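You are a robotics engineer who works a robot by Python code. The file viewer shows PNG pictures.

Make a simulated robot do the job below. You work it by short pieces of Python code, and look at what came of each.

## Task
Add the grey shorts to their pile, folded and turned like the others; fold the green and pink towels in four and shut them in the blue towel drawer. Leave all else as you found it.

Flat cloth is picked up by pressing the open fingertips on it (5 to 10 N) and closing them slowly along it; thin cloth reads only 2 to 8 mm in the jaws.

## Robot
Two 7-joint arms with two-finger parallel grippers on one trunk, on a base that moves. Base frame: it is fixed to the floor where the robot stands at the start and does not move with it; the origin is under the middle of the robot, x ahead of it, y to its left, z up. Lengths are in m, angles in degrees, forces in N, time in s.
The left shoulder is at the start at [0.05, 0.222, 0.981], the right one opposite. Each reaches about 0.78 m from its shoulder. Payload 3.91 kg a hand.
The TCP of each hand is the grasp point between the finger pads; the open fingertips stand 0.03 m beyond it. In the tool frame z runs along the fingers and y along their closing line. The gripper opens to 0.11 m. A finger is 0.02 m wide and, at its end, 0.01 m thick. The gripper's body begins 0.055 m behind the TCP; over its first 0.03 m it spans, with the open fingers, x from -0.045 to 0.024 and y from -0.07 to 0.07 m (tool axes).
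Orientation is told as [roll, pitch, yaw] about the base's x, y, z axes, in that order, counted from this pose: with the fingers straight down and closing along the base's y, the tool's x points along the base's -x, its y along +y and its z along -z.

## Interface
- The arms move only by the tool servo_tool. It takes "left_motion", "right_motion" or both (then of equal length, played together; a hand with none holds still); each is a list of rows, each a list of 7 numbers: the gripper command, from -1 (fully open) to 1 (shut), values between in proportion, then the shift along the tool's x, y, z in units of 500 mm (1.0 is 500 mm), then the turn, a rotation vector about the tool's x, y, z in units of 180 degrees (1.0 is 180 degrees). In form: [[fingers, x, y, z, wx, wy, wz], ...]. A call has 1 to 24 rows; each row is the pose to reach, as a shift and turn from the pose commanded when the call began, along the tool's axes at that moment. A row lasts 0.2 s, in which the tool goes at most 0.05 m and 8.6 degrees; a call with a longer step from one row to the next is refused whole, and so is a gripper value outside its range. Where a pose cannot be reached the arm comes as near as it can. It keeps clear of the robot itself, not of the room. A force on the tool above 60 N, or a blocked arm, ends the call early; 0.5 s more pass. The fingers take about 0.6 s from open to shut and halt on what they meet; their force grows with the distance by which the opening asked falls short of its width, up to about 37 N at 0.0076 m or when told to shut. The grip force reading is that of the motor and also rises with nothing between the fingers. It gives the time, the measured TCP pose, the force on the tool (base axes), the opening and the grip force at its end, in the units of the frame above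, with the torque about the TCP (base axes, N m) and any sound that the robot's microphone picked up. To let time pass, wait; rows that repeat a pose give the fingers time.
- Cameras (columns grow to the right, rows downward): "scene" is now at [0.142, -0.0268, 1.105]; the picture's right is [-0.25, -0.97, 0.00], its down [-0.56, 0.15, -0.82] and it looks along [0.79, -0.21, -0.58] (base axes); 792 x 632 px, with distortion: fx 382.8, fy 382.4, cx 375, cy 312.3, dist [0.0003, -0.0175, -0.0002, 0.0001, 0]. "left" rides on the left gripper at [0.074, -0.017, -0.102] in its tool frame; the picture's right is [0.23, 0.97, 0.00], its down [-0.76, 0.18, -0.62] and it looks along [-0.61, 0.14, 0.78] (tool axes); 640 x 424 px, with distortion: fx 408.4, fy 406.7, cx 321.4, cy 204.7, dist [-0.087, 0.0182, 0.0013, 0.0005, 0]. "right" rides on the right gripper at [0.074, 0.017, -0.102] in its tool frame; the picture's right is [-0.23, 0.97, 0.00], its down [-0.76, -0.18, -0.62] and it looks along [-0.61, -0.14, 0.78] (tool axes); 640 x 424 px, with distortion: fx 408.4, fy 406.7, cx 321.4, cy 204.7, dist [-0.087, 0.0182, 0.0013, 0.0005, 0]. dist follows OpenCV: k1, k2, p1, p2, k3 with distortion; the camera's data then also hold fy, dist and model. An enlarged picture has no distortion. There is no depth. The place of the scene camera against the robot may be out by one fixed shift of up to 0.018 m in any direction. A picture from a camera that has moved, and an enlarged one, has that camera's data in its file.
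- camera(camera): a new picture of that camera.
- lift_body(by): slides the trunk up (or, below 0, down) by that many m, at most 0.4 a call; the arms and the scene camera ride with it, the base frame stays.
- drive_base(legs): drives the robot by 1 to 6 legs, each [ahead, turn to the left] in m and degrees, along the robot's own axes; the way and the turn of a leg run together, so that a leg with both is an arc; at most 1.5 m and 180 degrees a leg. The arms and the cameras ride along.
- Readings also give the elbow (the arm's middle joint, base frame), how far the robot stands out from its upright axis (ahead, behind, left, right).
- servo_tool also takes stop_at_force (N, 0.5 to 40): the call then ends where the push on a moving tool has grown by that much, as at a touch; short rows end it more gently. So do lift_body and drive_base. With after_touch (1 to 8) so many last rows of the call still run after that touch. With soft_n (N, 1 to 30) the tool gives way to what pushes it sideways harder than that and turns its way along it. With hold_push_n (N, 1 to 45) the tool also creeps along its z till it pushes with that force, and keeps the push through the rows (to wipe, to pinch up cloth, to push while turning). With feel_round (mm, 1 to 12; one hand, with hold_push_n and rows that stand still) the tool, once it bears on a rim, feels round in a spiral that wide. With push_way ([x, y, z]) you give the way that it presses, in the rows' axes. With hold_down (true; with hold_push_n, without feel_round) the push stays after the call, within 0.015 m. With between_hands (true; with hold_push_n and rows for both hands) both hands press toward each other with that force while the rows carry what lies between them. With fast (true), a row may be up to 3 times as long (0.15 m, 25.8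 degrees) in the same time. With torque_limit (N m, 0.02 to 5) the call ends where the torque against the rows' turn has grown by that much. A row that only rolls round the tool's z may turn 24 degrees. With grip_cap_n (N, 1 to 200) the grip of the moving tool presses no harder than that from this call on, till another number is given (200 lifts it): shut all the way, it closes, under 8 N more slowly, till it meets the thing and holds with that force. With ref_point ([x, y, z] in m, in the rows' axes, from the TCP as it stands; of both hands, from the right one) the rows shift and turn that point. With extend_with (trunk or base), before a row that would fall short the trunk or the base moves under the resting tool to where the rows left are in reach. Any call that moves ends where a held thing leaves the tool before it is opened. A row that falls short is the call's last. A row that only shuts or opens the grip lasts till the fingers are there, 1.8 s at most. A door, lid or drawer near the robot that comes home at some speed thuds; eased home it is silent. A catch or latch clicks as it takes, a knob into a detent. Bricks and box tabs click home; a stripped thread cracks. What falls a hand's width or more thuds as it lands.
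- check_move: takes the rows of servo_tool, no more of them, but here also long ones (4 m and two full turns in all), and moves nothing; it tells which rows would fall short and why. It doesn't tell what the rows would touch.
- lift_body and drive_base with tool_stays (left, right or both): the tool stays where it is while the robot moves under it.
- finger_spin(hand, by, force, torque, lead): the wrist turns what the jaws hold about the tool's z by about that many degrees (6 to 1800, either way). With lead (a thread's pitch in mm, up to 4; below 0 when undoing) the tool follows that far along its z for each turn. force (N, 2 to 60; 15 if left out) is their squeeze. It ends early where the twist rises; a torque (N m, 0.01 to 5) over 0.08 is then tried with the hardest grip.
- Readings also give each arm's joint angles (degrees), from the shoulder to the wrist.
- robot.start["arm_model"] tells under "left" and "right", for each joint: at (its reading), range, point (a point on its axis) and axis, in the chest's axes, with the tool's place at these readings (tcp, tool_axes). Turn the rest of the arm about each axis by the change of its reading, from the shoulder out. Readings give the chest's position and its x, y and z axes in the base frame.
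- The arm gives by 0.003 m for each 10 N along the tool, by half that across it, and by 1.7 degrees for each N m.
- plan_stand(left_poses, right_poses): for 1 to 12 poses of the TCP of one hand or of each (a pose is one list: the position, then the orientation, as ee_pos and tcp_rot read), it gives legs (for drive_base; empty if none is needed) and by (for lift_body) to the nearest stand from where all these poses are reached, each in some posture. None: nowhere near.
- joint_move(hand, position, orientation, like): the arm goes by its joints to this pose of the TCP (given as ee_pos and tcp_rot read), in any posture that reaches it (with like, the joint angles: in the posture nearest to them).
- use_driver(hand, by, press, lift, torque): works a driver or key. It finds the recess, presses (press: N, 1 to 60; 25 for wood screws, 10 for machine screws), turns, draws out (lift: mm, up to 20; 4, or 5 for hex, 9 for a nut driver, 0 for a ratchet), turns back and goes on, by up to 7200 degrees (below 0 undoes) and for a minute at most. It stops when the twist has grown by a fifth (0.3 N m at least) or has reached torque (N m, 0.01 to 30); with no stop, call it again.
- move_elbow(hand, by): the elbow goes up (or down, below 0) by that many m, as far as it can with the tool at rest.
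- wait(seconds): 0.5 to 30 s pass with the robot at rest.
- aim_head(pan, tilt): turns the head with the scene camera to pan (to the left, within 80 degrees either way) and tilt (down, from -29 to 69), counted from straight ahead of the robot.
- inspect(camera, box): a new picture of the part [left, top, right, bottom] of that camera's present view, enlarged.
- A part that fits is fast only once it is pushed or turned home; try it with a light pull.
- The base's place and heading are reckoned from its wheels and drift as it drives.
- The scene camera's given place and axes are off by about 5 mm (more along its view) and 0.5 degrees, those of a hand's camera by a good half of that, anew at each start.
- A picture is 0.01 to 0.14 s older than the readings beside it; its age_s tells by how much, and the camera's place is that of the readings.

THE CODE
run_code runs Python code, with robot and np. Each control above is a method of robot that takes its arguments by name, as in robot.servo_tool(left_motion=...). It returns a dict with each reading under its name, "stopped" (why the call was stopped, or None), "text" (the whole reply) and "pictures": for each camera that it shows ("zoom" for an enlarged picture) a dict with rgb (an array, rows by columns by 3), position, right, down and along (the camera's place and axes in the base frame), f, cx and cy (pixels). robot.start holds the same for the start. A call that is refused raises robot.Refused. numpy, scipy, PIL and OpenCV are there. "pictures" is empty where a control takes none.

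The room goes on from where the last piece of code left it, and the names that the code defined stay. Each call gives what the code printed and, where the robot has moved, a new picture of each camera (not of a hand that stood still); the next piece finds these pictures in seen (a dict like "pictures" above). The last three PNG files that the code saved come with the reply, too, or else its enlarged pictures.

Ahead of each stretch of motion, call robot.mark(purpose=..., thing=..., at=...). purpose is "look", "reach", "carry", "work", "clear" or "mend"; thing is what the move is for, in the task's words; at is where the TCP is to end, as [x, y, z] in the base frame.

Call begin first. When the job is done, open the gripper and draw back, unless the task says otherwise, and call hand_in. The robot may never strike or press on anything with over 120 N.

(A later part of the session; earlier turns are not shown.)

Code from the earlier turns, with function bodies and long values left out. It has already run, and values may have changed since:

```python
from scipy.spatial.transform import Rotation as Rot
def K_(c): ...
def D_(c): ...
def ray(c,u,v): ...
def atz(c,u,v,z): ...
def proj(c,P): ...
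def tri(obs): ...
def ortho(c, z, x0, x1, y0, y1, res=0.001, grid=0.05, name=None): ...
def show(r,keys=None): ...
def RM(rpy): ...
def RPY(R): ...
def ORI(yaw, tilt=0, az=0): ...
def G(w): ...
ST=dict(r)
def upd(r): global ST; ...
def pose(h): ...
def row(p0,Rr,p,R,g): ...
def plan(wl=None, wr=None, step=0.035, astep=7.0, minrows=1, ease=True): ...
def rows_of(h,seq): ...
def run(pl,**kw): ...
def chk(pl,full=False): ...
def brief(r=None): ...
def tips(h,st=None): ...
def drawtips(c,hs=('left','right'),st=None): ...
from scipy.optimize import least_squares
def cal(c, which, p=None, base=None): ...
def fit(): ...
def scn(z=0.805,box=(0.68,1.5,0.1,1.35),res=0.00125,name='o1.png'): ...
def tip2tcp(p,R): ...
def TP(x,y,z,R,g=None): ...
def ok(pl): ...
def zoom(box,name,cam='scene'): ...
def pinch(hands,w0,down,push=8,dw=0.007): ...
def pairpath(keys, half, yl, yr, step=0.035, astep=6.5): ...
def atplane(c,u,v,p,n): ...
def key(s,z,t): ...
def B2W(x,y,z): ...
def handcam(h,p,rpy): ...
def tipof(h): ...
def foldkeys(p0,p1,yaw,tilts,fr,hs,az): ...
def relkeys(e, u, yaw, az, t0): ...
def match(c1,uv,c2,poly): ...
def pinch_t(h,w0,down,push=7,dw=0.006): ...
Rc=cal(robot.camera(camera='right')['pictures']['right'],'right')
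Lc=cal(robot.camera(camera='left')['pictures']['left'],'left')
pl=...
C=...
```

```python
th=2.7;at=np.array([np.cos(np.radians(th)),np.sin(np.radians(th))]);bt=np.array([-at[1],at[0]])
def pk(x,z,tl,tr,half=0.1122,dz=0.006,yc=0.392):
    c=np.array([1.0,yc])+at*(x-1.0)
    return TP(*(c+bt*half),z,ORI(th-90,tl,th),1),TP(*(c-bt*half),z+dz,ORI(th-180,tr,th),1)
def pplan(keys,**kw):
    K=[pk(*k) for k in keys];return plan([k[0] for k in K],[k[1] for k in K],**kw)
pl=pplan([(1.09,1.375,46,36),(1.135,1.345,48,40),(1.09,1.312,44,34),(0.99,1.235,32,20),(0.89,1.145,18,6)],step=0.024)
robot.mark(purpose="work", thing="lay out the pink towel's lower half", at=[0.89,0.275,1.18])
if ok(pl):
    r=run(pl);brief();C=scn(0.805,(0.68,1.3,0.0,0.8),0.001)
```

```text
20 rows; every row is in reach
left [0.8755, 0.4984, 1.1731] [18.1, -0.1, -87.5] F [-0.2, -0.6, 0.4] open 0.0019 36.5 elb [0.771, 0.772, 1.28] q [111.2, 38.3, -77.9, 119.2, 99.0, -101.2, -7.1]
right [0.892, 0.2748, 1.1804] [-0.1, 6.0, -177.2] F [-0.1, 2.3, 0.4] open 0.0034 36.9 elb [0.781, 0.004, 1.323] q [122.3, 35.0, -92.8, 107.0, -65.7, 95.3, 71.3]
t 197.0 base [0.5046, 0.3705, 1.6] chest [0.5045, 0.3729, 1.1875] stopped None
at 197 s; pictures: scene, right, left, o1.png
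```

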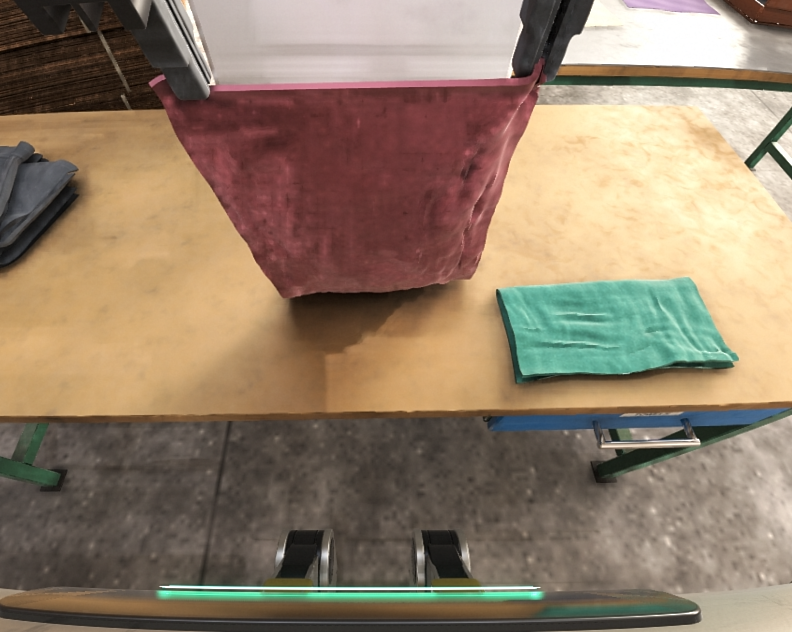

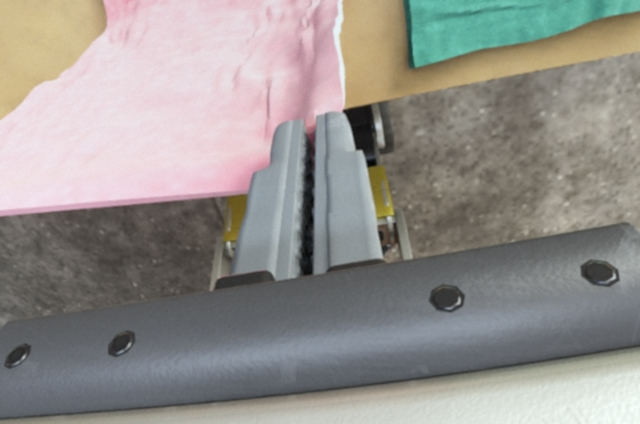

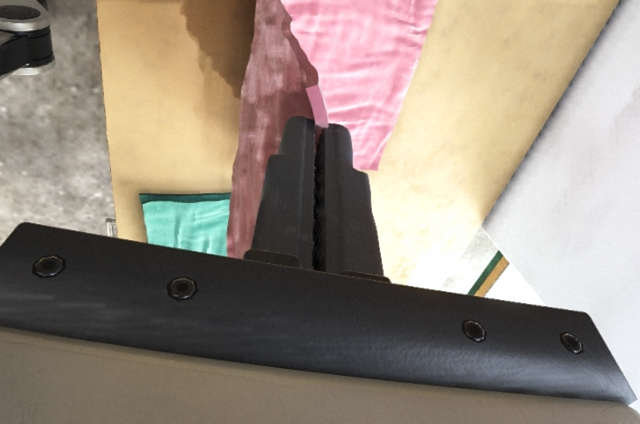

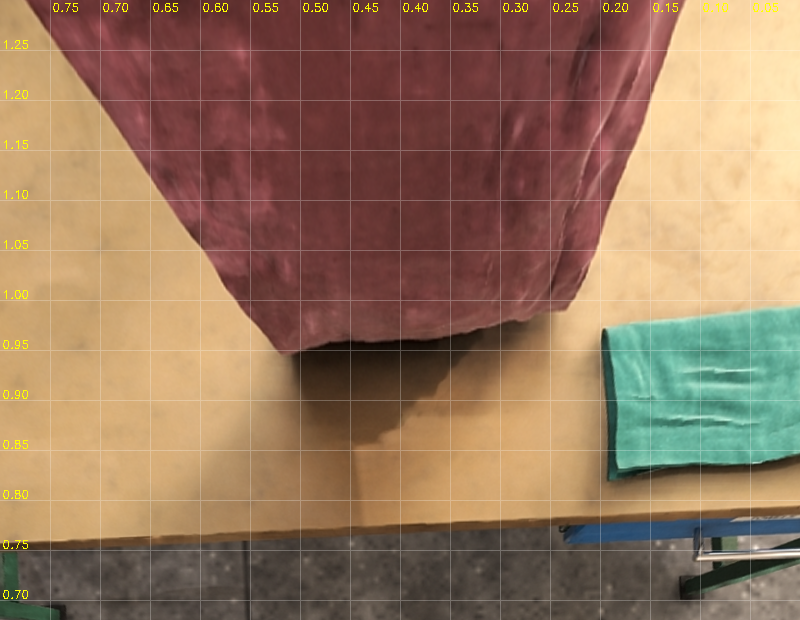

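```python
Lc=cal(seen['left'],'left')
print(atz(Lc,377,170,0.804),atz(Lc,410,70,0.804),atz(Lc,438,2,0.804))
ortho(Lc,0.804,0.85,1.25,0.15,0.6,res=0.0007,grid=0.05,name='o2.png');
Z1=zoom([130,50,260,140],'z1.png');Z2=zoom([470,30,600,120],'z2.png')
```

```text
[1.17   0.2513 0.804 ] [1.1546 0.4193 0.804 ] [1.1545 0.5104 0.804 ]
at 199 s; pictures: o2.png, z1.png, z2.png
```

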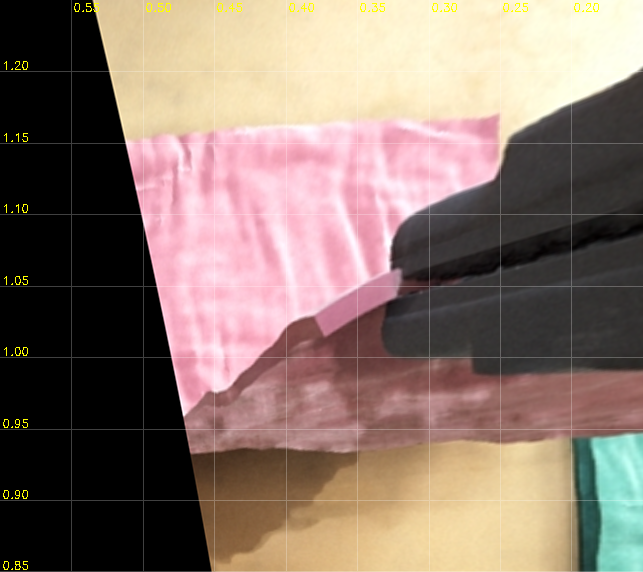

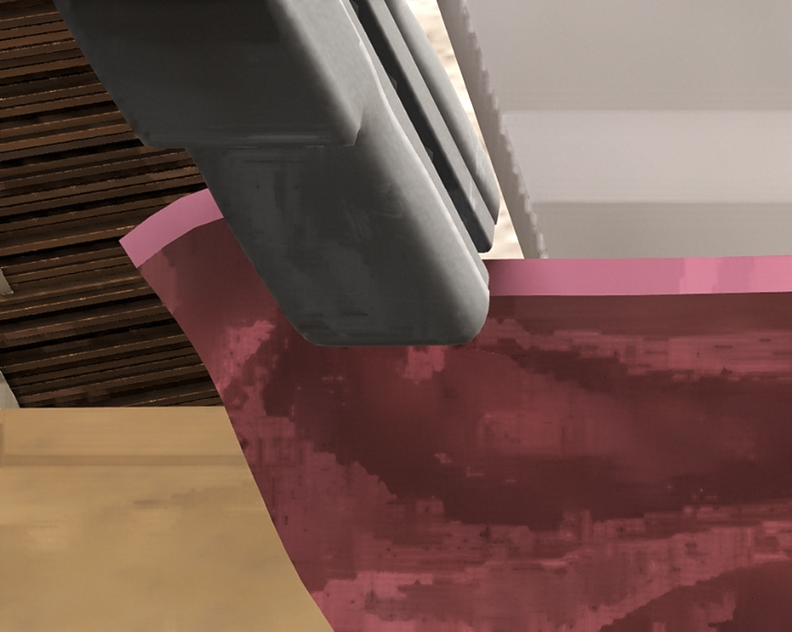

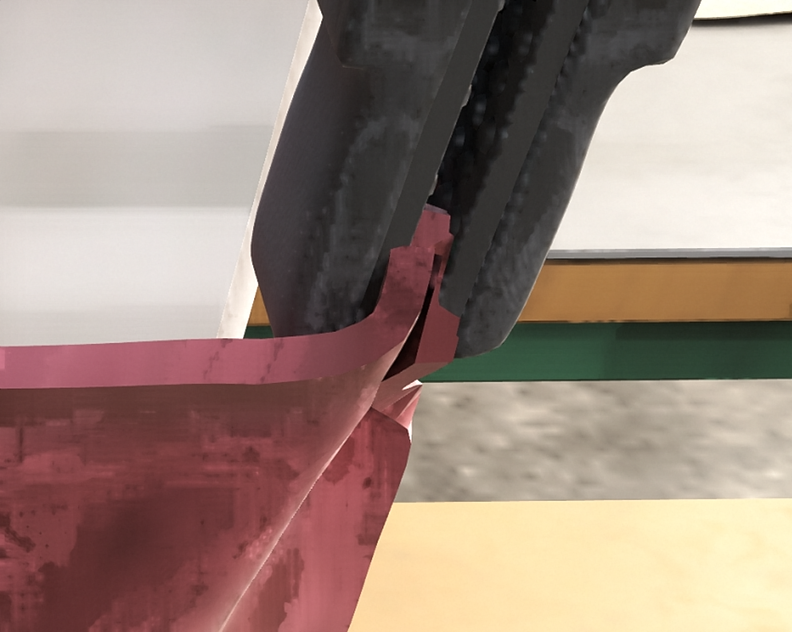

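```python
pl=pplan([(0.82,1.118,8,0,0.1112),(0.765,1.10,2,-4,0.1108)],step=0.018)
robot.mark(purpose="work", thing="lay out the pink towel's lower half", at=[0.77,0.27,1.135])
if ok(pl):
    r=run(pl);brief();C=scn(0.805,(0.68,1.3,0.0,0.8),0.001)
    Lc=cal(robot.camera(camera='left')['pictures']['left'],'left');ortho(Lc,0.804,0.75,1.25,0.15,0.6,res=0.0007,grid=0.05,name='o2.png');
```

```text
9 rows; every row is in reach
left [0.7591, 0.4908, 1.1305] [1.9, 0.2, -87.2] F [0.0, -0.3, 0.2] open 0.0019 36.6 elb [0.772, 0.774, 1.274] q [109.3, 38.8, -76.1, 134.0, 117.3, -97.9, 9.9]
right [0.7727, 0.2701, 1.1361] [0.0, -4.2, -177.4] F [-1.0, 2.3, -1.5] open 0.0034 37.2 elb [0.77, -0.017, 1.317] q [122.2, 39.8, -91.3, 128.7, -54.4, 89.9, 87.5]
t 201.2 base [0.5046, 0.3705, 1.6] chest [0.5045, 0.373, 1.1881] stopped None
at 202 s; pictures: scene, right, left, o1.png, o2.png
```

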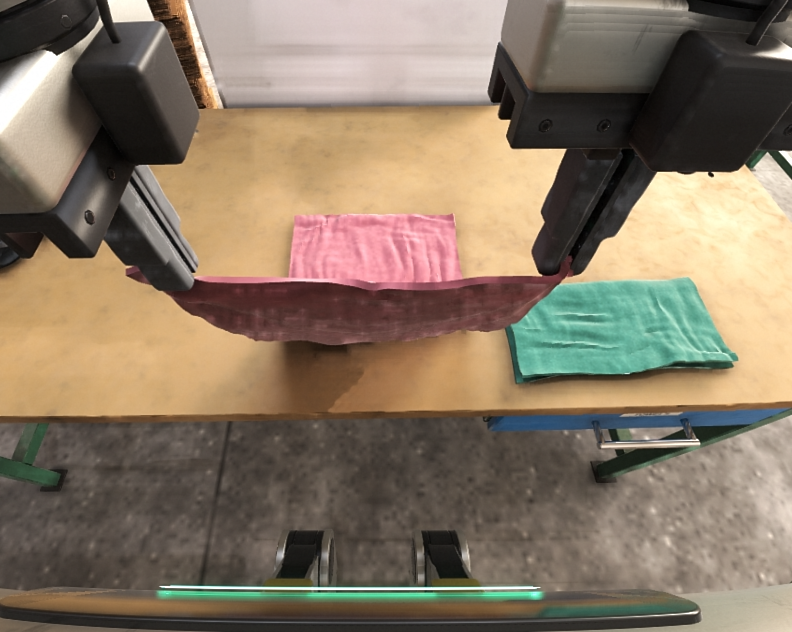

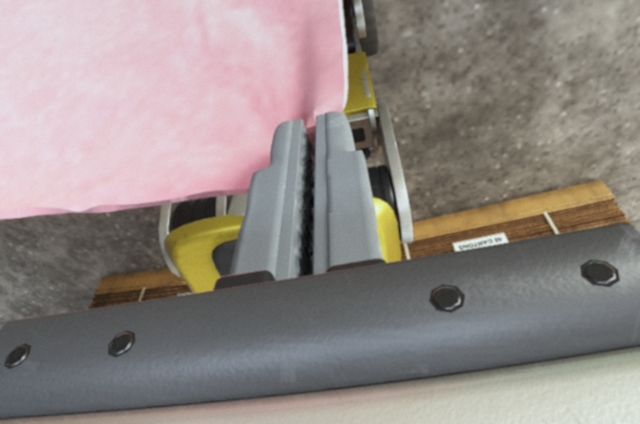

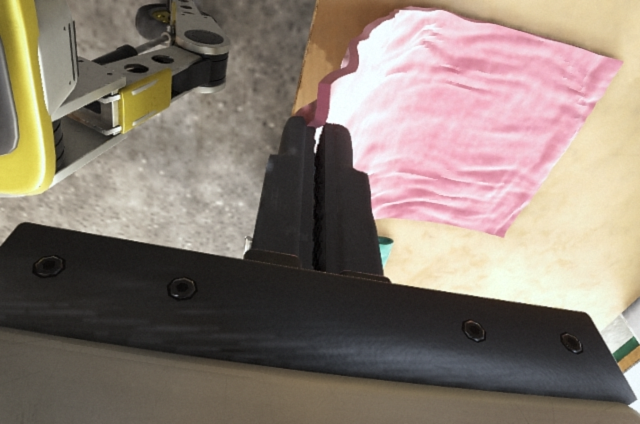

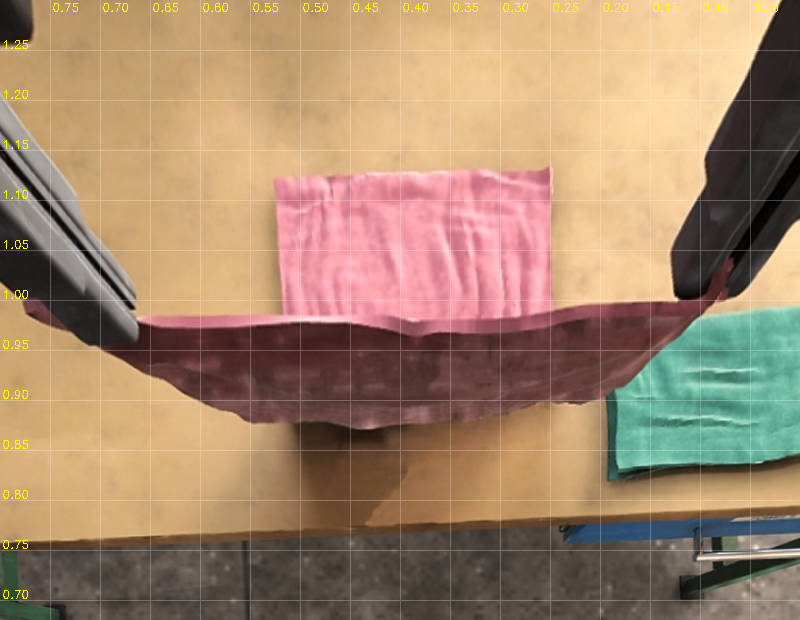

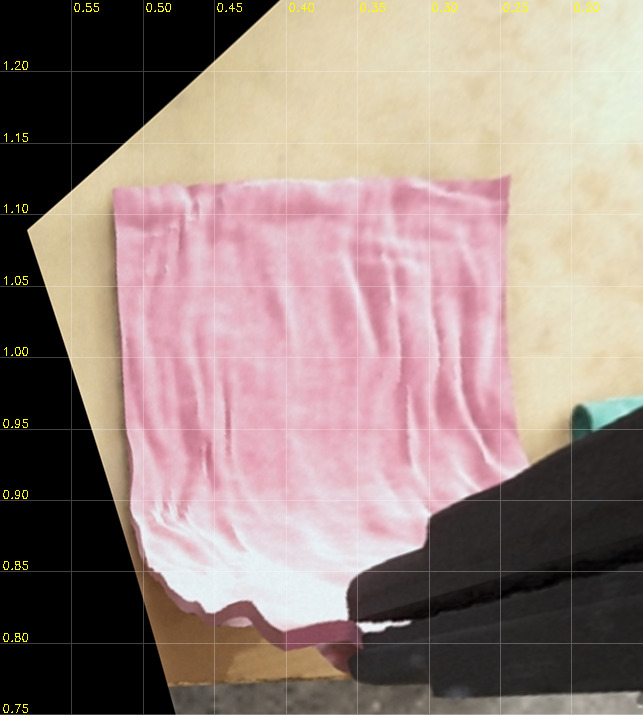

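```python
pl=pplan([(0.745,1.128,0,-5,0.1108),(0.80,1.09,-3,-6,0.1108),(0.875,1.035,-10,-10,0.1108)],step=0.02)
robot.mark(purpose="work", thing="fold the pink towel in half", at=[0.89,0.275,1.07])
if ok(pl):
    r=run(pl);brief();C=scn(0.805,(0.68,1.3,0.0,0.8),0.001)
    Lc=cal(robot.camera(camera='left')['pictures']['left'],'left');ortho(Lc,0.804,0.75,1.25,0.15,0.6,res=0.0007,grid=0.05,name='o2.png');
```

```text
11 rows; every row is in reach
left [0.8748, 0.4974, 1.0645] [-9.7, -0.2, -87.4] F [-3.2, -0.9, 0.8] open 0.0019 37.0 elb [0.794, 0.763, 1.215] q [95.9, 36.1, -84.8, 107.9, 106.7, -99.3, -15.2]
right [0.8857, 0.276, 1.0705] [0.0, -9.5, -177.2] F [-2.0, 1.3, -0.1] open 0.0034 37.3 elb [0.81, 0.01, 1.27] q [109.2, 33.8, -99.9, 106.0, -65.6, 90.1, 68.9]
t 204.5 base [0.5046, 0.3705, 1.6] chest [0.5044, 0.3729, 1.1879] stopped None
at 205 s; pictures: scene, right, left, o1.png, o2.png
```

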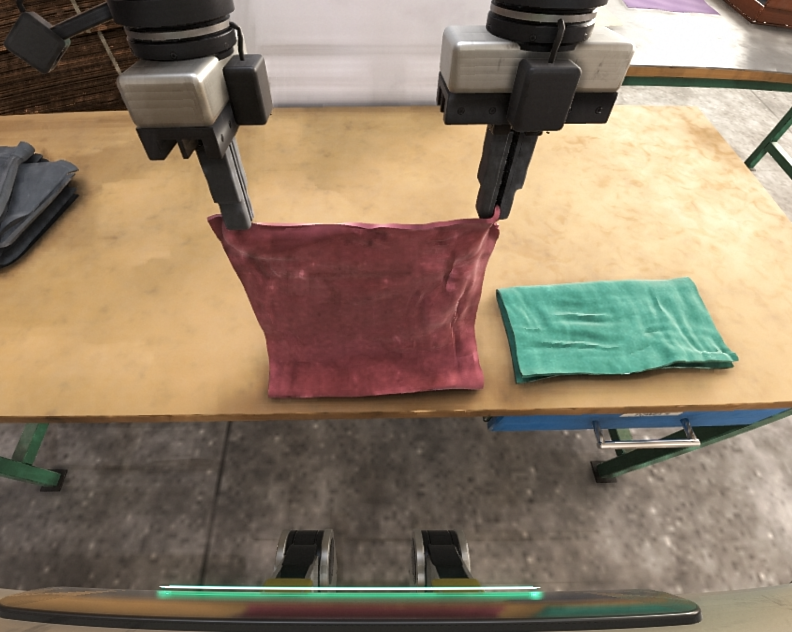

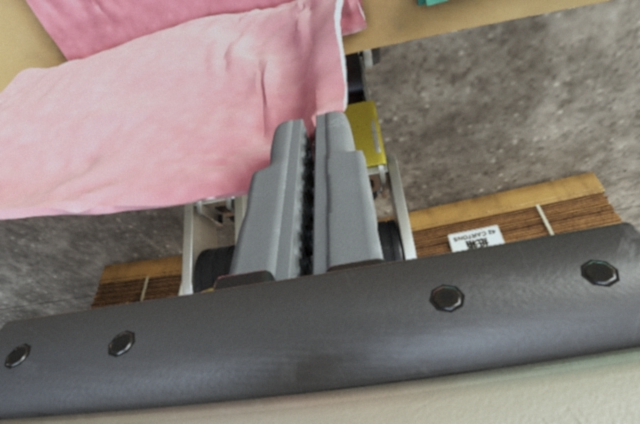

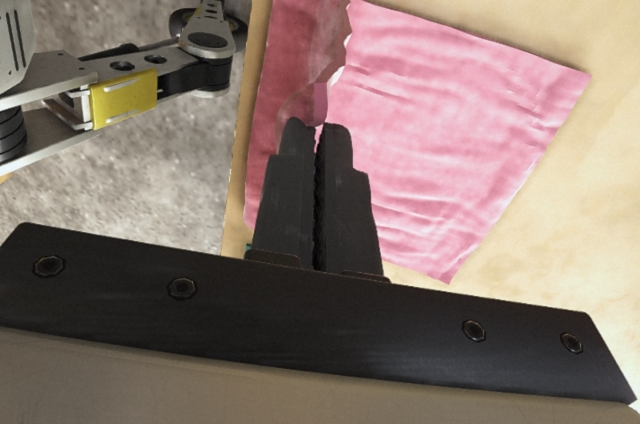

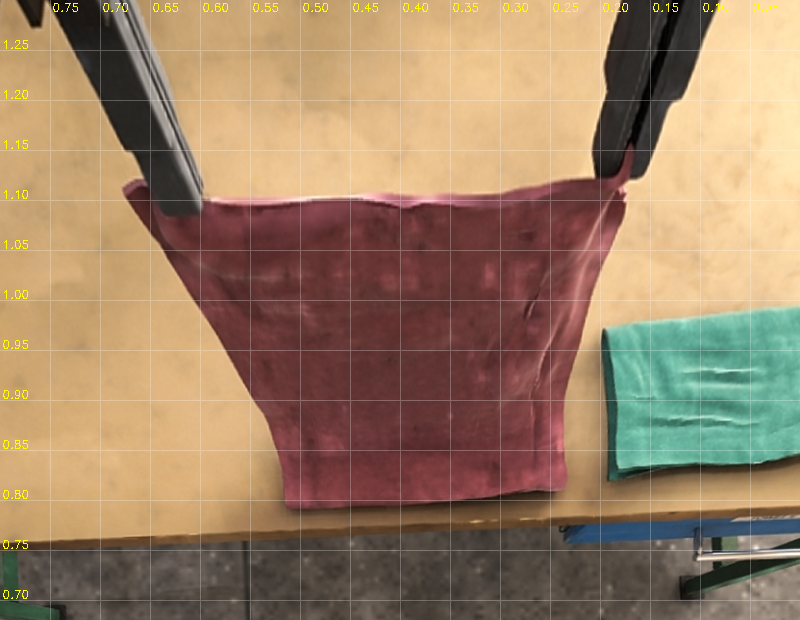

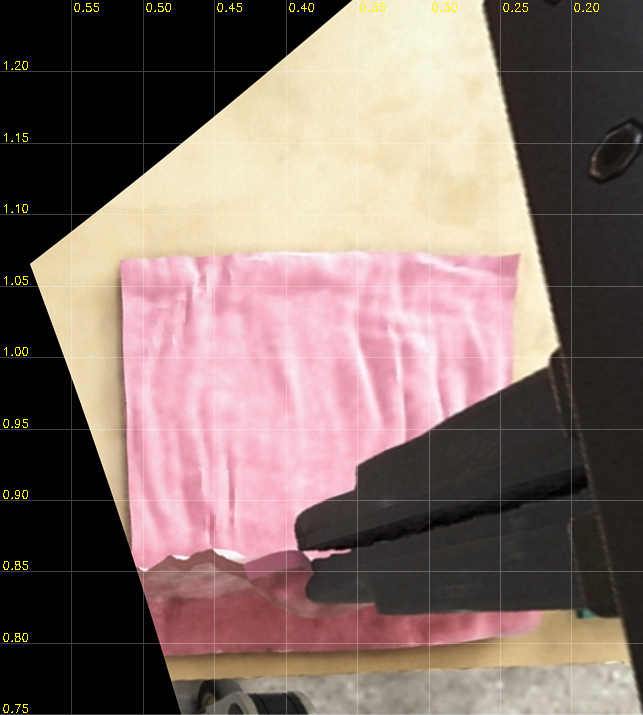

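```python
Rc=cal(seen['right'],'right')
print('pallet behind',[atz(Rc,*p,0.0).round(2) for p in[(420,213),(600,174),(105,266)]])
pl=plan([TP(0.968,0.496,0.955,ORI(-88,-12,2),1),TP(1.035,0.495,0.878,ORI(-88,-10,2),1),TP(1.057,0.494,0.828,ORI(-88,-7,2),1)],
        [TP(0.978,0.274,0.96,ORI(-178,-12,2),1),TP(1.044,0.273,0.882,ORI(-178,-8,2),1),TP(1.065,0.272,0.83,ORI(-178,-4,2),1)],step=0.022)
robot.mark(purpose="work", thing="fold the pink towel in half", at=[1.067,0.272,0.86])
if ok(pl):
    r=run(pl);brief();C=scn(0.808,(0.68,1.3,0.0,0.8),0.001)
```

```text
pallet behind [array([-0.46,  0.02,  0.  ]), array([-0.37, -0.74,  0.  ]), array([-0.53,  1.6 ,  0.  ])]
14 rows; every row is in reach
left [1.06, 0.4959, 0.8568] [-7.0, -0.1, -87.9] F [-2.6, -0.7, 1.1] open 0.0019 37.0 elb [0.836, 0.628, 1.118] q [76.7, 8.4, -94.7, 41.0, 90.3, -81.5, -56.7]
right [1.0657, 0.2716, 0.8594] [-0.1, -4.6, -177.9] F [-1.6, 1.9, -0.1] open 0.0034 36.4 elb [0.853, 0.12, 1.141] q [82.0, 11.4, -107.2, 47.7, -80.2, 74.6, 34.9]
t 208.4 base [0.5046, 0.3705, 1.6] chest [0.5043, 0.3729, 1.1879] stopped None
at 208 s; pictures: scene, right, left, o1.png
```

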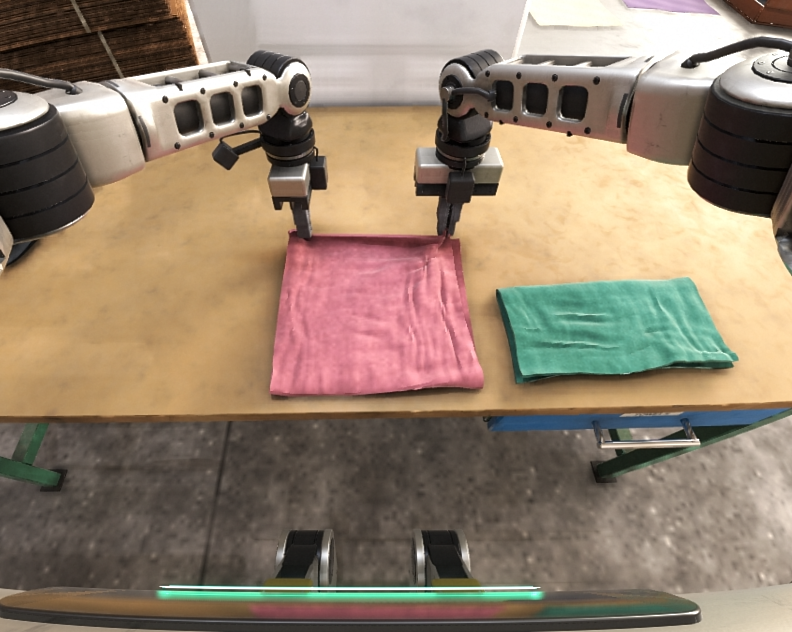

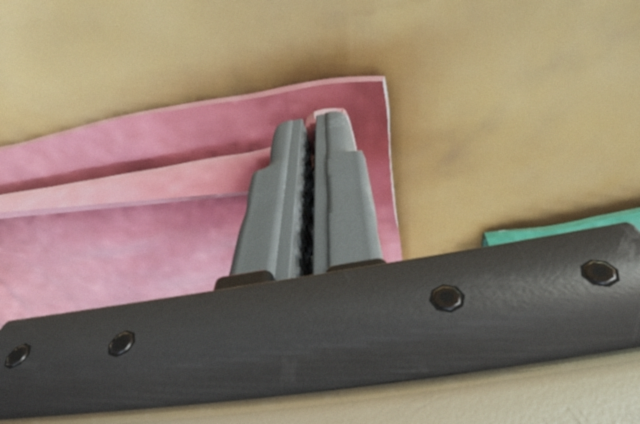

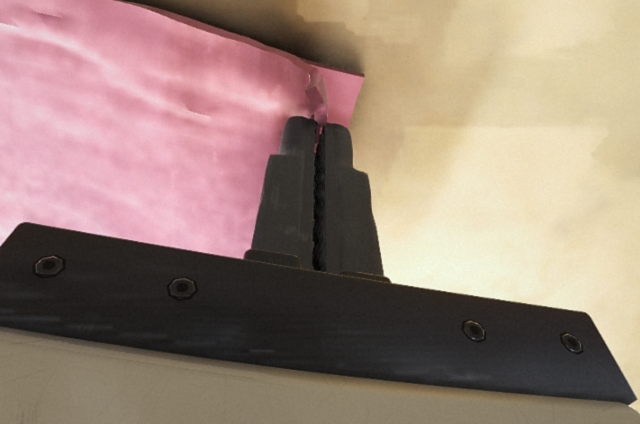

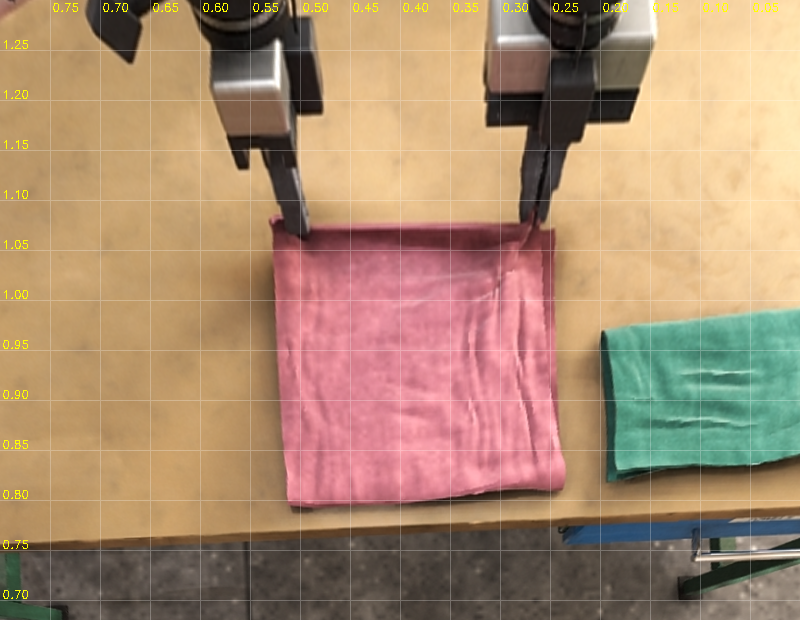

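```python
pl=plan([TP(1.057,0.495,0.819,ORI(-88,-6,2),1),TP(1.068,0.495,0.818,ORI(-88,-2,2),G(0.028)),TP(1.085,0.495,0.817,ORI(-88,3,2),G(0.03)),TP(1.105,0.495,0.818,ORI(-88,8,2),G(0.03)),TP(1.10,0.495,0.885,ORI(-88,8,2),G(0.03))],
        [TP(1.065,0.272,0.82,ORI(-178,-3,2),1),TP(1.067,0.261,0.819,ORI(-178,-1,2),G(0.028)),TP(1.078,0.245,0.817,ORI(-178,3,2),G(0.03)),TP(1.095,0.222,0.818,ORI(-178,8,2),G(0.03)),TP(1.09,0.215,0.885,ORI(-178,8,2),G(0.03))],step=0.014,astep=5)
robot.mark(purpose="clear", thing="pink towel", at=[1.086,0.215,0.915])
if ok(pl):
    r=run(pl);brief();C=scn(0.808,(0.68,1.3,-0.2,0.8),0.001);Z1=zoom([255,205,505,405],'z1.png')
```

```text
11 rows; every row is in reach
left [1.096, 0.4946, 0.9149] [7.8, 0.2, -87.7] F [0.2, 1.5, -1.0] open 0.0287 0.1 elb [0.838, 0.657, 1.153] q [83.2, 14.0, -95.8, 54.4, 83.4, -74.5, -47.3]
right [1.0849, 0.2147, 0.9149] [0.3, 8.3, -178.3] F [-0.9, -0.2, -0.5] open 0.0296 0.1 elb [0.839, 0.046, 1.189] q [91.4, 26.0, -110.7, 67.9, -87.1, 65.9, 42.4]
t 210.9 base [0.5046, 0.3705, 1.6] chest [0.5044, 0.373, 1.1893] stopped None
at 211 s; pictures: scene, right, left, o1.png, z1.png
```

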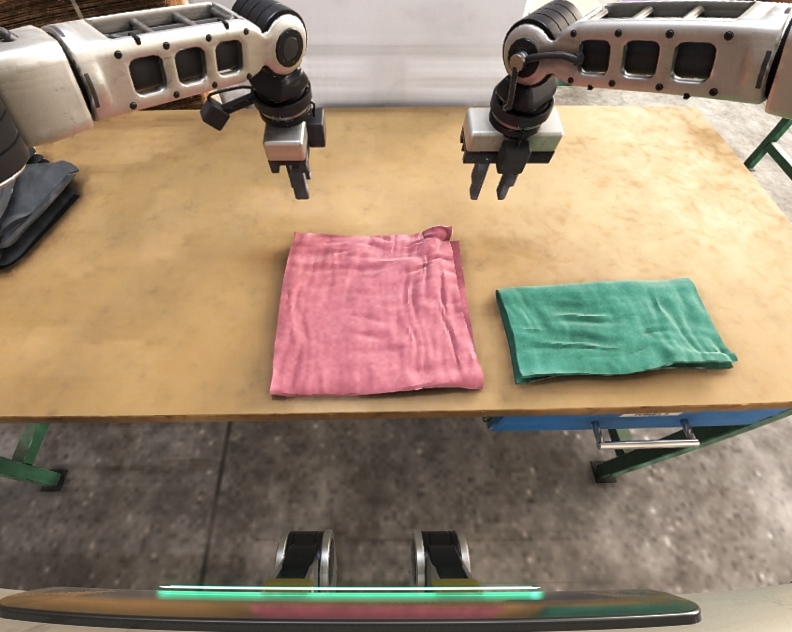

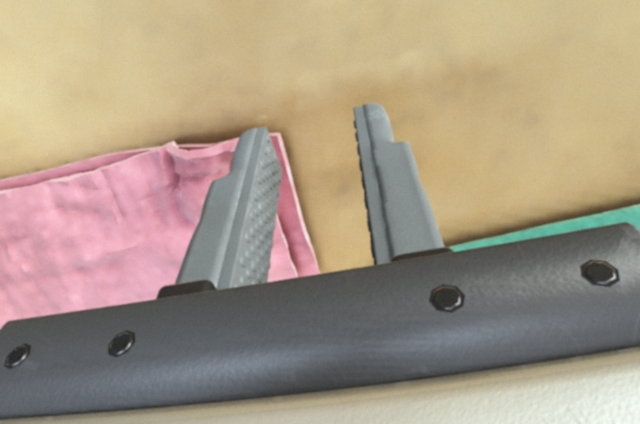

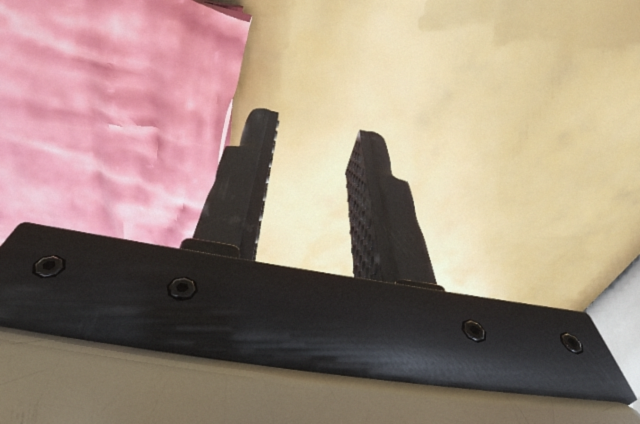

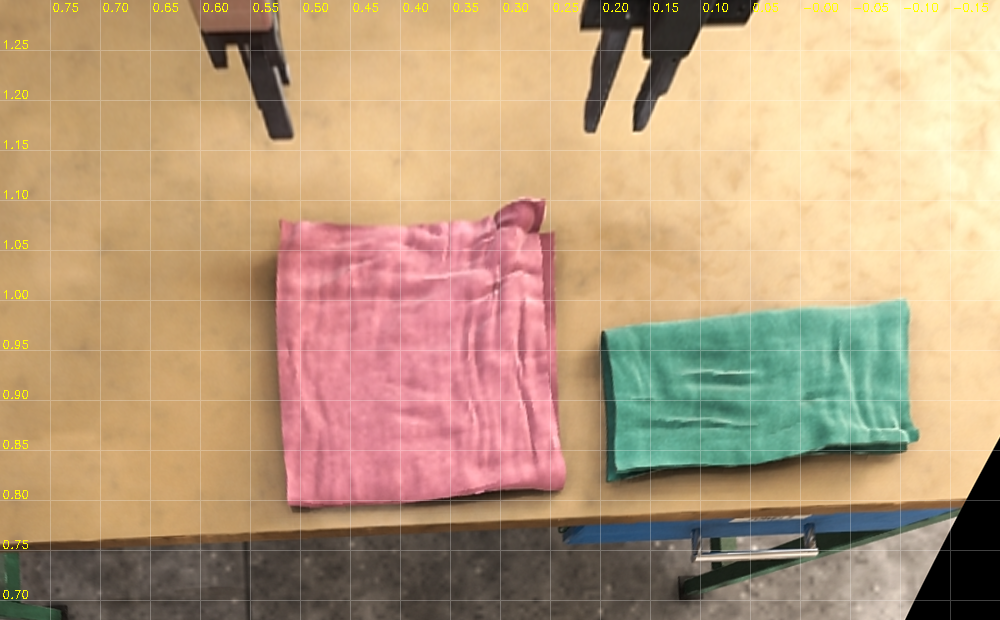

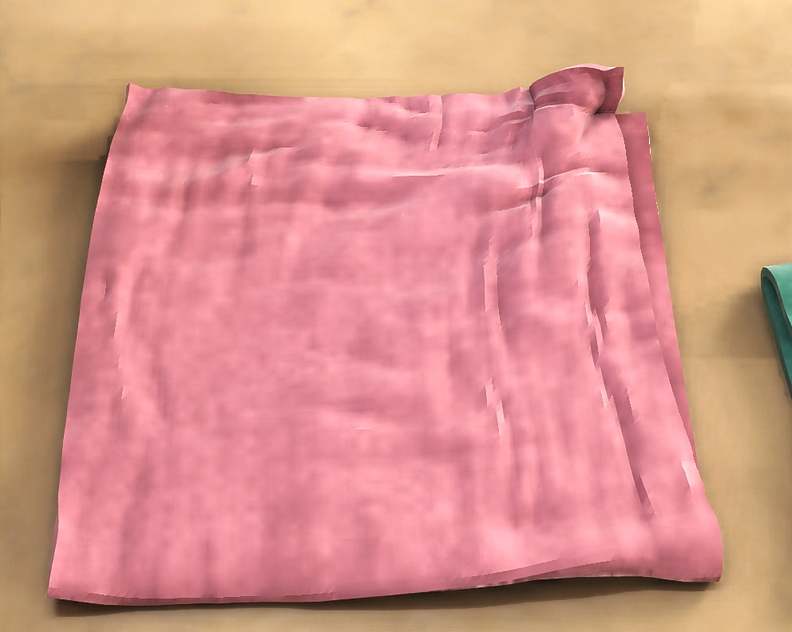

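```python
C7=C;ZD=zoom([470,385,792,490],'z1.png')
for p in[(600,446),(699,442)]: print('bar',atz(C,*p,0.70))
print('front bottom left',atz(C,491,431,0.655))
def vcheck(base,wl=None,wr=None,dz=0):
    bx,by,bh=base;cx,cy=ST['chest position'][:2];ch=ST['robot x, y, heading'][2]
    Rz=Rot.from_euler('z',ch-bh,degrees=True).as_matrix();a={}
    for h,w in(('left',wl),('right',wr)):
        if w: a[h+'_motion']=rows_of(h,[(Rz@(np.array(p)-[bx,by,dz])+[cx,cy,0],Rz@R,1.) for p,R,*_ in w])
    t=robot.check_move(**a)['text'];print(base,dz,t[:500]);return t
for B in[(0.44,0.455,-20),(0.44,0.455,-35),(0.36,0.42,-30)]:
  for tl in(45,58):
    Rh=ORI(th-90,tl,th)
    vcheck(B,None,[TP(0.80,0.05,0.9,ORI(-130,20,0)),TP(0.72,0.0,0.76,Rh),TP(0.778,0.0,0.695,Rh),TP(0.68,-0.005,0.695,Rh),TP(0.58,-0.01,0.695,Rh),TP(0.48,-0.014,0.695,Rh)])
```

```text
bar [0.7681 0.0445 0.7   ]
bar [ 0.7765 -0.1066  0.7   ]
front bottom left [0.7983 0.1892 0.655 ]
(0.44, 0.455, -20) 0 every row is in reach
(0.44, 0.455, -20) 0 every row is in reach
(0.44, 0.455, -35) 0 every row is in reach
(0.44, 0.455, -35) 0 every row is in reach
(0.36, 0.42, -30) 0 every row is in reach
(0.36, 0.42, -30) 0 every row is in reach
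at 211 s; pictures: scene, z1.png
```

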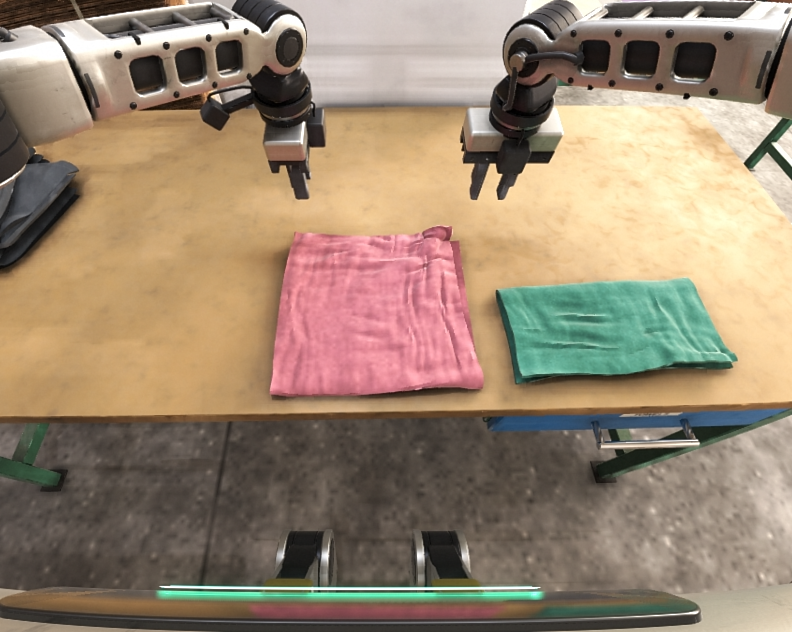

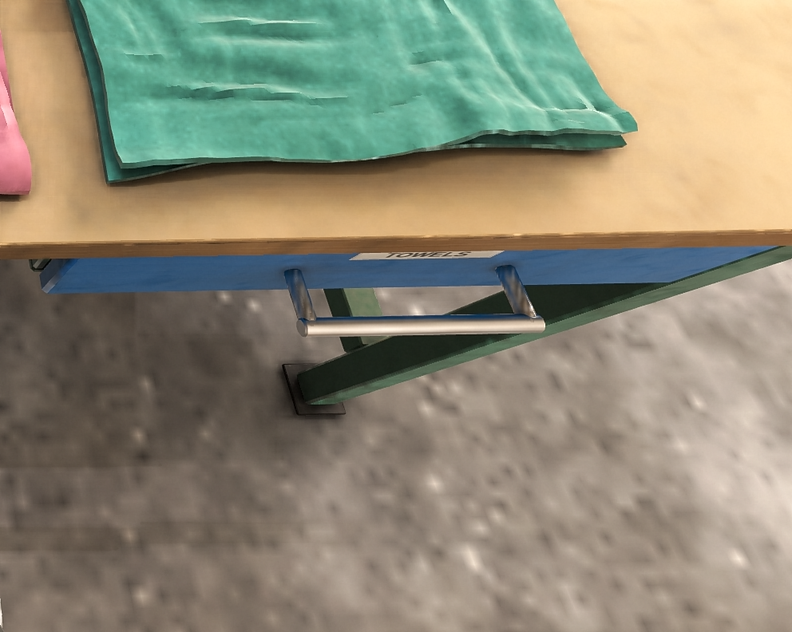

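```python
robot.mark(purpose="reach", thing="blue towel drawer (handle)", at=[0.75,0.0,0.715])
r=upd(robot.drive_base(legs=[[0,-72],[-0.065,0],[-0.035,55]]));brief();C=scn(0.808,(0.55,1.2,-0.3,0.7),0.001)
```

```text
left [1.0603, 0.4036, 0.9145] [7.7, 0.3, -104.4] F [0.0, 2.2, 0.0] open 0.0287 0.1 elb [0.86, 0.633, 1.152] q [83.1, 13.8, -95.5, 54.2, 83.3, -74.7, -47.4]
right [0.9703, 0.1388, 0.9147] [0.3, 8.2, 165.6] F [-0.2, -0.3, 0.4] open 0.0296 0.0 elb [0.687, 0.048, 1.189] q [91.3, 26.0, -110.6, 67.8, -87.1, 66.0, 41.8]
t 217.6 base [0.4575, 0.4544, -15.3] chest [0.4591, 0.4563, 1.1893] stopped None
at 218 s; pictures: scene, right, left, o1.png
```

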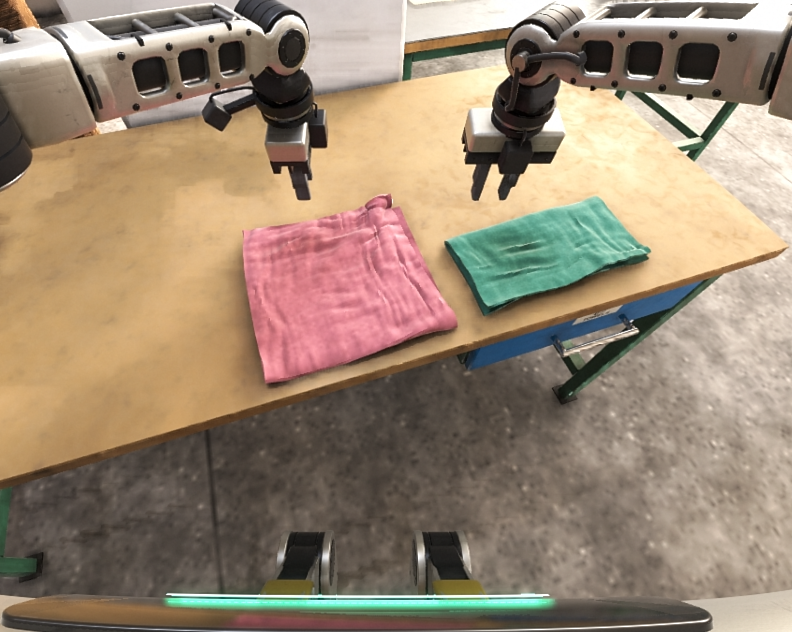

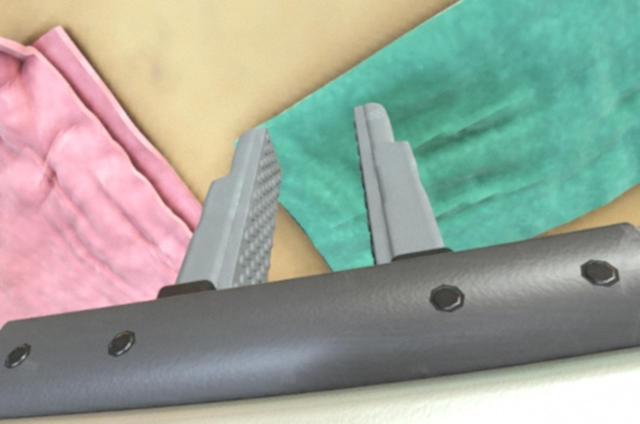

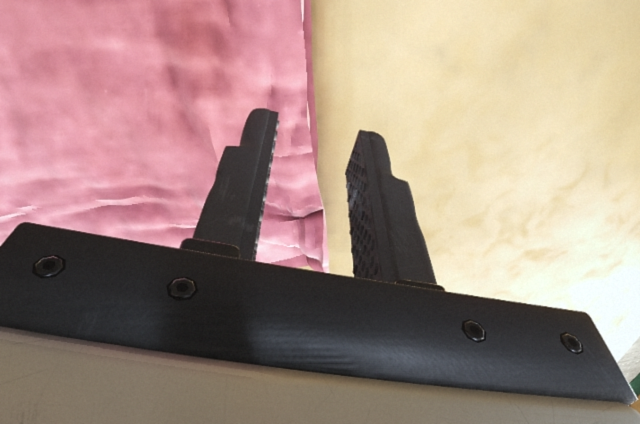

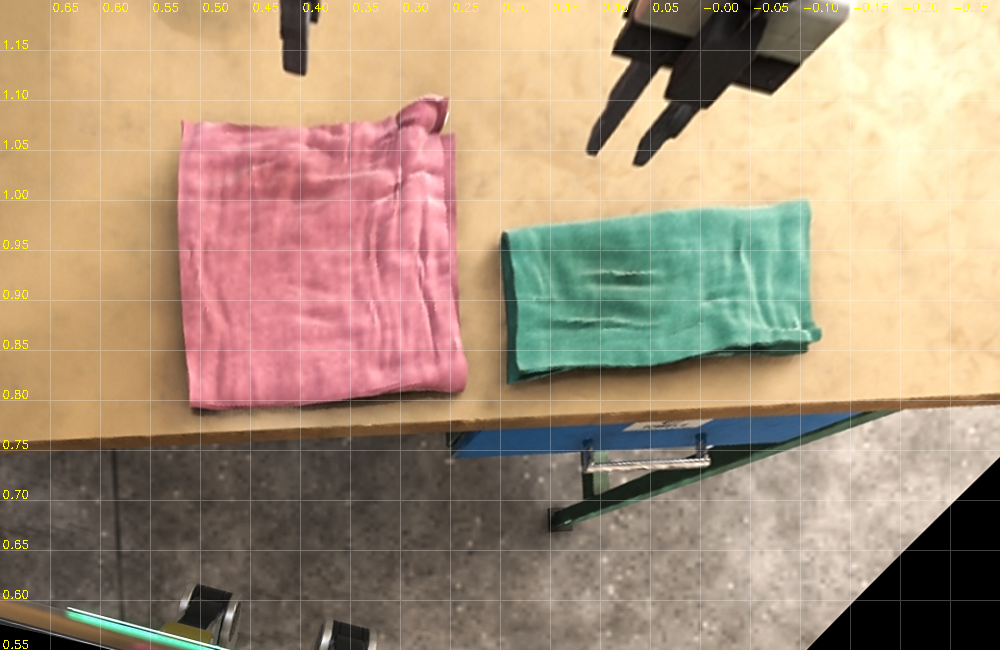

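```python
C8=C;ZD2=zoom([520,290,660,385],'z1.png')
print(tri([(ZD,302,327),(C,561,354)]),atz(C,561,354,0.70),atz(C,638,331,0.70))
Rh=ORI(th-90,52,th)
robot.mark(purpose="reach", thing="blue towel drawer (handle)", at=[0.705,-0.02,0.75])
pl=plan(None,[TP(0.83,0.06,0.89,ORI(-155,20,0),G(0.04)),TP(0.725,0.0,0.84,ORI(-112,38,th),G(0.042)),TP(0.728,-0.022,0.732,Rh,G(0.042))],step=0.04)
if ok(pl):
    r=run(pl);brief()
```

```text
(array([0.7705, 0.0422, 0.6928]), [0.00015915101765812042, 0.00015915101765822073]) [0.768  0.0467 0.7   ] [ 0.7729 -0.1058  0.7   ]
18 rows; right hand would fall short: row 15, 16, 17, 18 (row 15: joint 3, 5 at its end (1 is at the shoulder); short by 0.009 m and 3.0 degrees; another posture of the arm reaches the last pose; with extend_with the robot looks for a place from which the rows are in reach)
at 218 s; pictures: scene, z1.png
```

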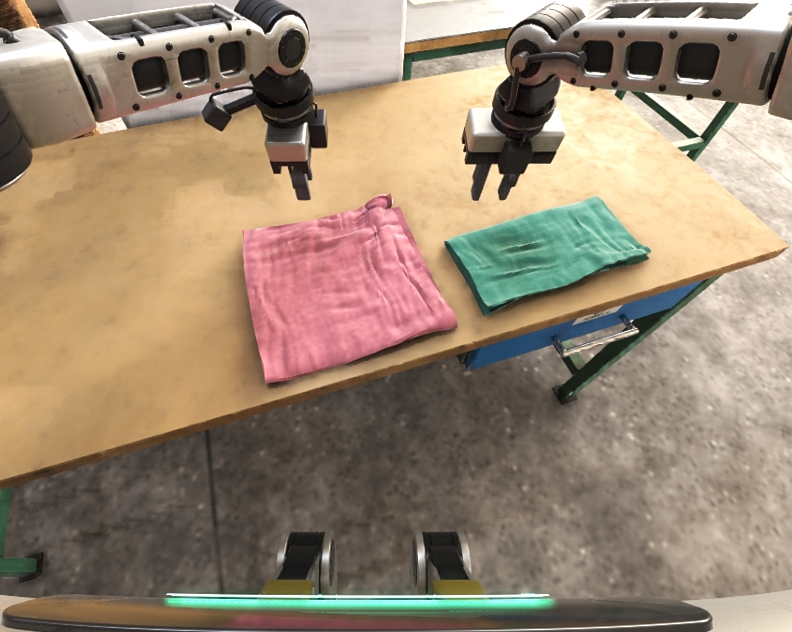

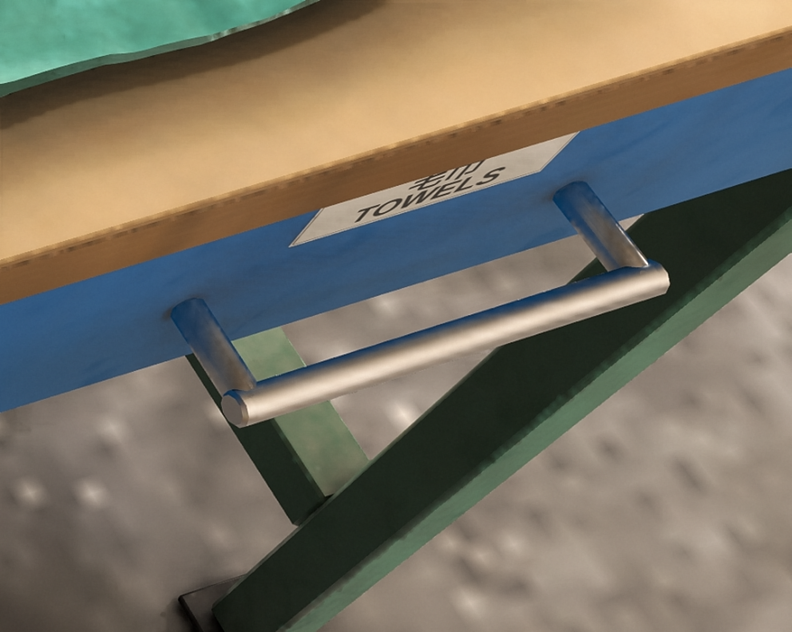

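```python
AM=robot.start['arm_model']
def fk(h,q):
    m=AM[h];R=np.eye(3);t=np.zeros(3);el=None
    for i in range(7):
        p=np.array(m['point'][i]);a=np.array(m['axis'][i]);a=a/np.linalg.norm(a)
        if i==3: el=R@p+t
        Ri=Rot.from_rotvec(a*np.radians(q[i]-m['at'][i])).as_matrix()
        t=R@(p-Ri@p)+t;R=R@Ri
    return R@np.array(m['tcp'])+t,R@np.array(m['tool_axes']).T,el
def tochest(p,R,base=None):
    c=np.array(ST['chest position']) if base is None else np.array(base[:3]);hd=ST['robot x, y, heading'][2] if base is None else base[3]
    Z=Rot.from_euler('z',-hd,degrees=True).as_matrix();return Z@(np.array(p)-c),Z@R
print(fk('right',ST['right_joint angles'])[:2],tochest(*pose('right')))
def iks(h,p,R,base=None,n=30,seed=0,q0=None):
    pc,Rc_=tochest(p,R,base);rg=np.array(AM[h]['range']);rng=np.random.default_rng(seed);out=[]
    for k in range(n):
        s=rng.uniform(rg[:,0]+1,rg[:,1]-1) if q0 is None else np.clip(q0,rg[:,0]+.1,rg[:,1]-.1)
        def f(q):
            a,b,_=fk(h,q);return np.r_[(a-pc)*10,Rot.from_matrix(b.T@Rc_).as_rotvec()]
        o=least_squares(f,s,bounds=(rg[:,0],rg[:,1]),max_nfev=60)
        if o.cost<1e-6: out.append((round(float(np.minimum(o.x-rg[:,0],rg[:,1]-o.x).min())),o.x.round().astype(int).tolist(),fk(h,o.x)[2].round(2).tolist()))
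    return sorted(out,reverse=True)
for yaw in(-90,90):
  for x in(0.778,0.48):
    p,R,_=TP(x,-0.02,0.69,ORI(th+yaw,48,th))
    print(yaw,x)
    for s in iks('right',p,R,n=14)[:6]: print('  ',s)
```

```text
(array([ 0.5759, -0.1748, -0.2749]), array([[ 0.9896,  0.009 ,  0.1433],
       [ 0.0099, -0.9999, -0.0055],
       [ 0.1433,  0.0069, -0.9897]])) (array([ 0.5769, -0.1714, -0.2746]), array([[ 0.9897,  0.015 ,  0.1427],
       [ 0.0155, -0.9999, -0.003 ],
       [ 0.1426,  0.0052, -0.9898]]))
-90 0.778
   (52, [24, 66, -78, 83, -80, -10, -120], [0.11, -0.49, -0.12])
   (49, [38, 66, -98, 83, -78, -16, -115], [0.13, -0.49, -0.11])
   (44, [12, 64, -60, 83, -78, -4, -128], [0.09, -0.48, -0.14])
   (16, [57, -7, 124, 83, -12, -82, -43], [0.29, -0.2, -0.17])
   (5, [3, -2, 46, 83, -137, 66, -167], [0.08, -0.23, -0.3])
   (3, [5, 62, -49, 83, 161, 1, -12], [0.08, -0.48, -0.15])
-90 0.48
   (56, [-10, 81, -90, 86, -102, -56, -100], [0.04, -0.51, -0.07])
   (42, [3, 80, -105, 86, 80, 58, 79], [0.05, -0.51, -0.07])
   (22, [20, 79, -125, 86, -96, -61, -101], [0.06, -0.51, -0.07])
   (15, [136, 102, 132, 86, -111, -49, -97], [0.01, -0.51, -0.06])
   (6, [32, 76, -141, 86, 88, 65, 79], [0.08, -0.51, -0.08])
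   (1, [-43, 9, 50, 86, -86, 64, 171], [-0.14, -0.28, -0.22])
90 0.778
   (32, [51, 65, -115, 83, 104, 21, -111], [0.16, -0.48, -0.1])
   (22, [-10, 17, 21, 83, 60, -47, -150], [0.02, -0.31, -0.28])
   (9, [21, -13, 73, 83, -155, 78, -6], [0.16, -0.17, -0.27])
   (8, [1, 0, 42, 83, 46, -64, -164], [0.07, -0.23, -0.3])
90 0.48
   (11, [-55, 75, -34, 86, -117, -46, 85], [-0.01, -0.51, -0.06])
   (1, [36, 75, -146, 86, -90, -67, 79], [0.09, -0.51, -0.08])
   (1, [36, 22, 146, 86, 156, 114, -72], [0.2, -0.34, -0.23])
at 218 s; pictures: none, as the robot has not moved
```

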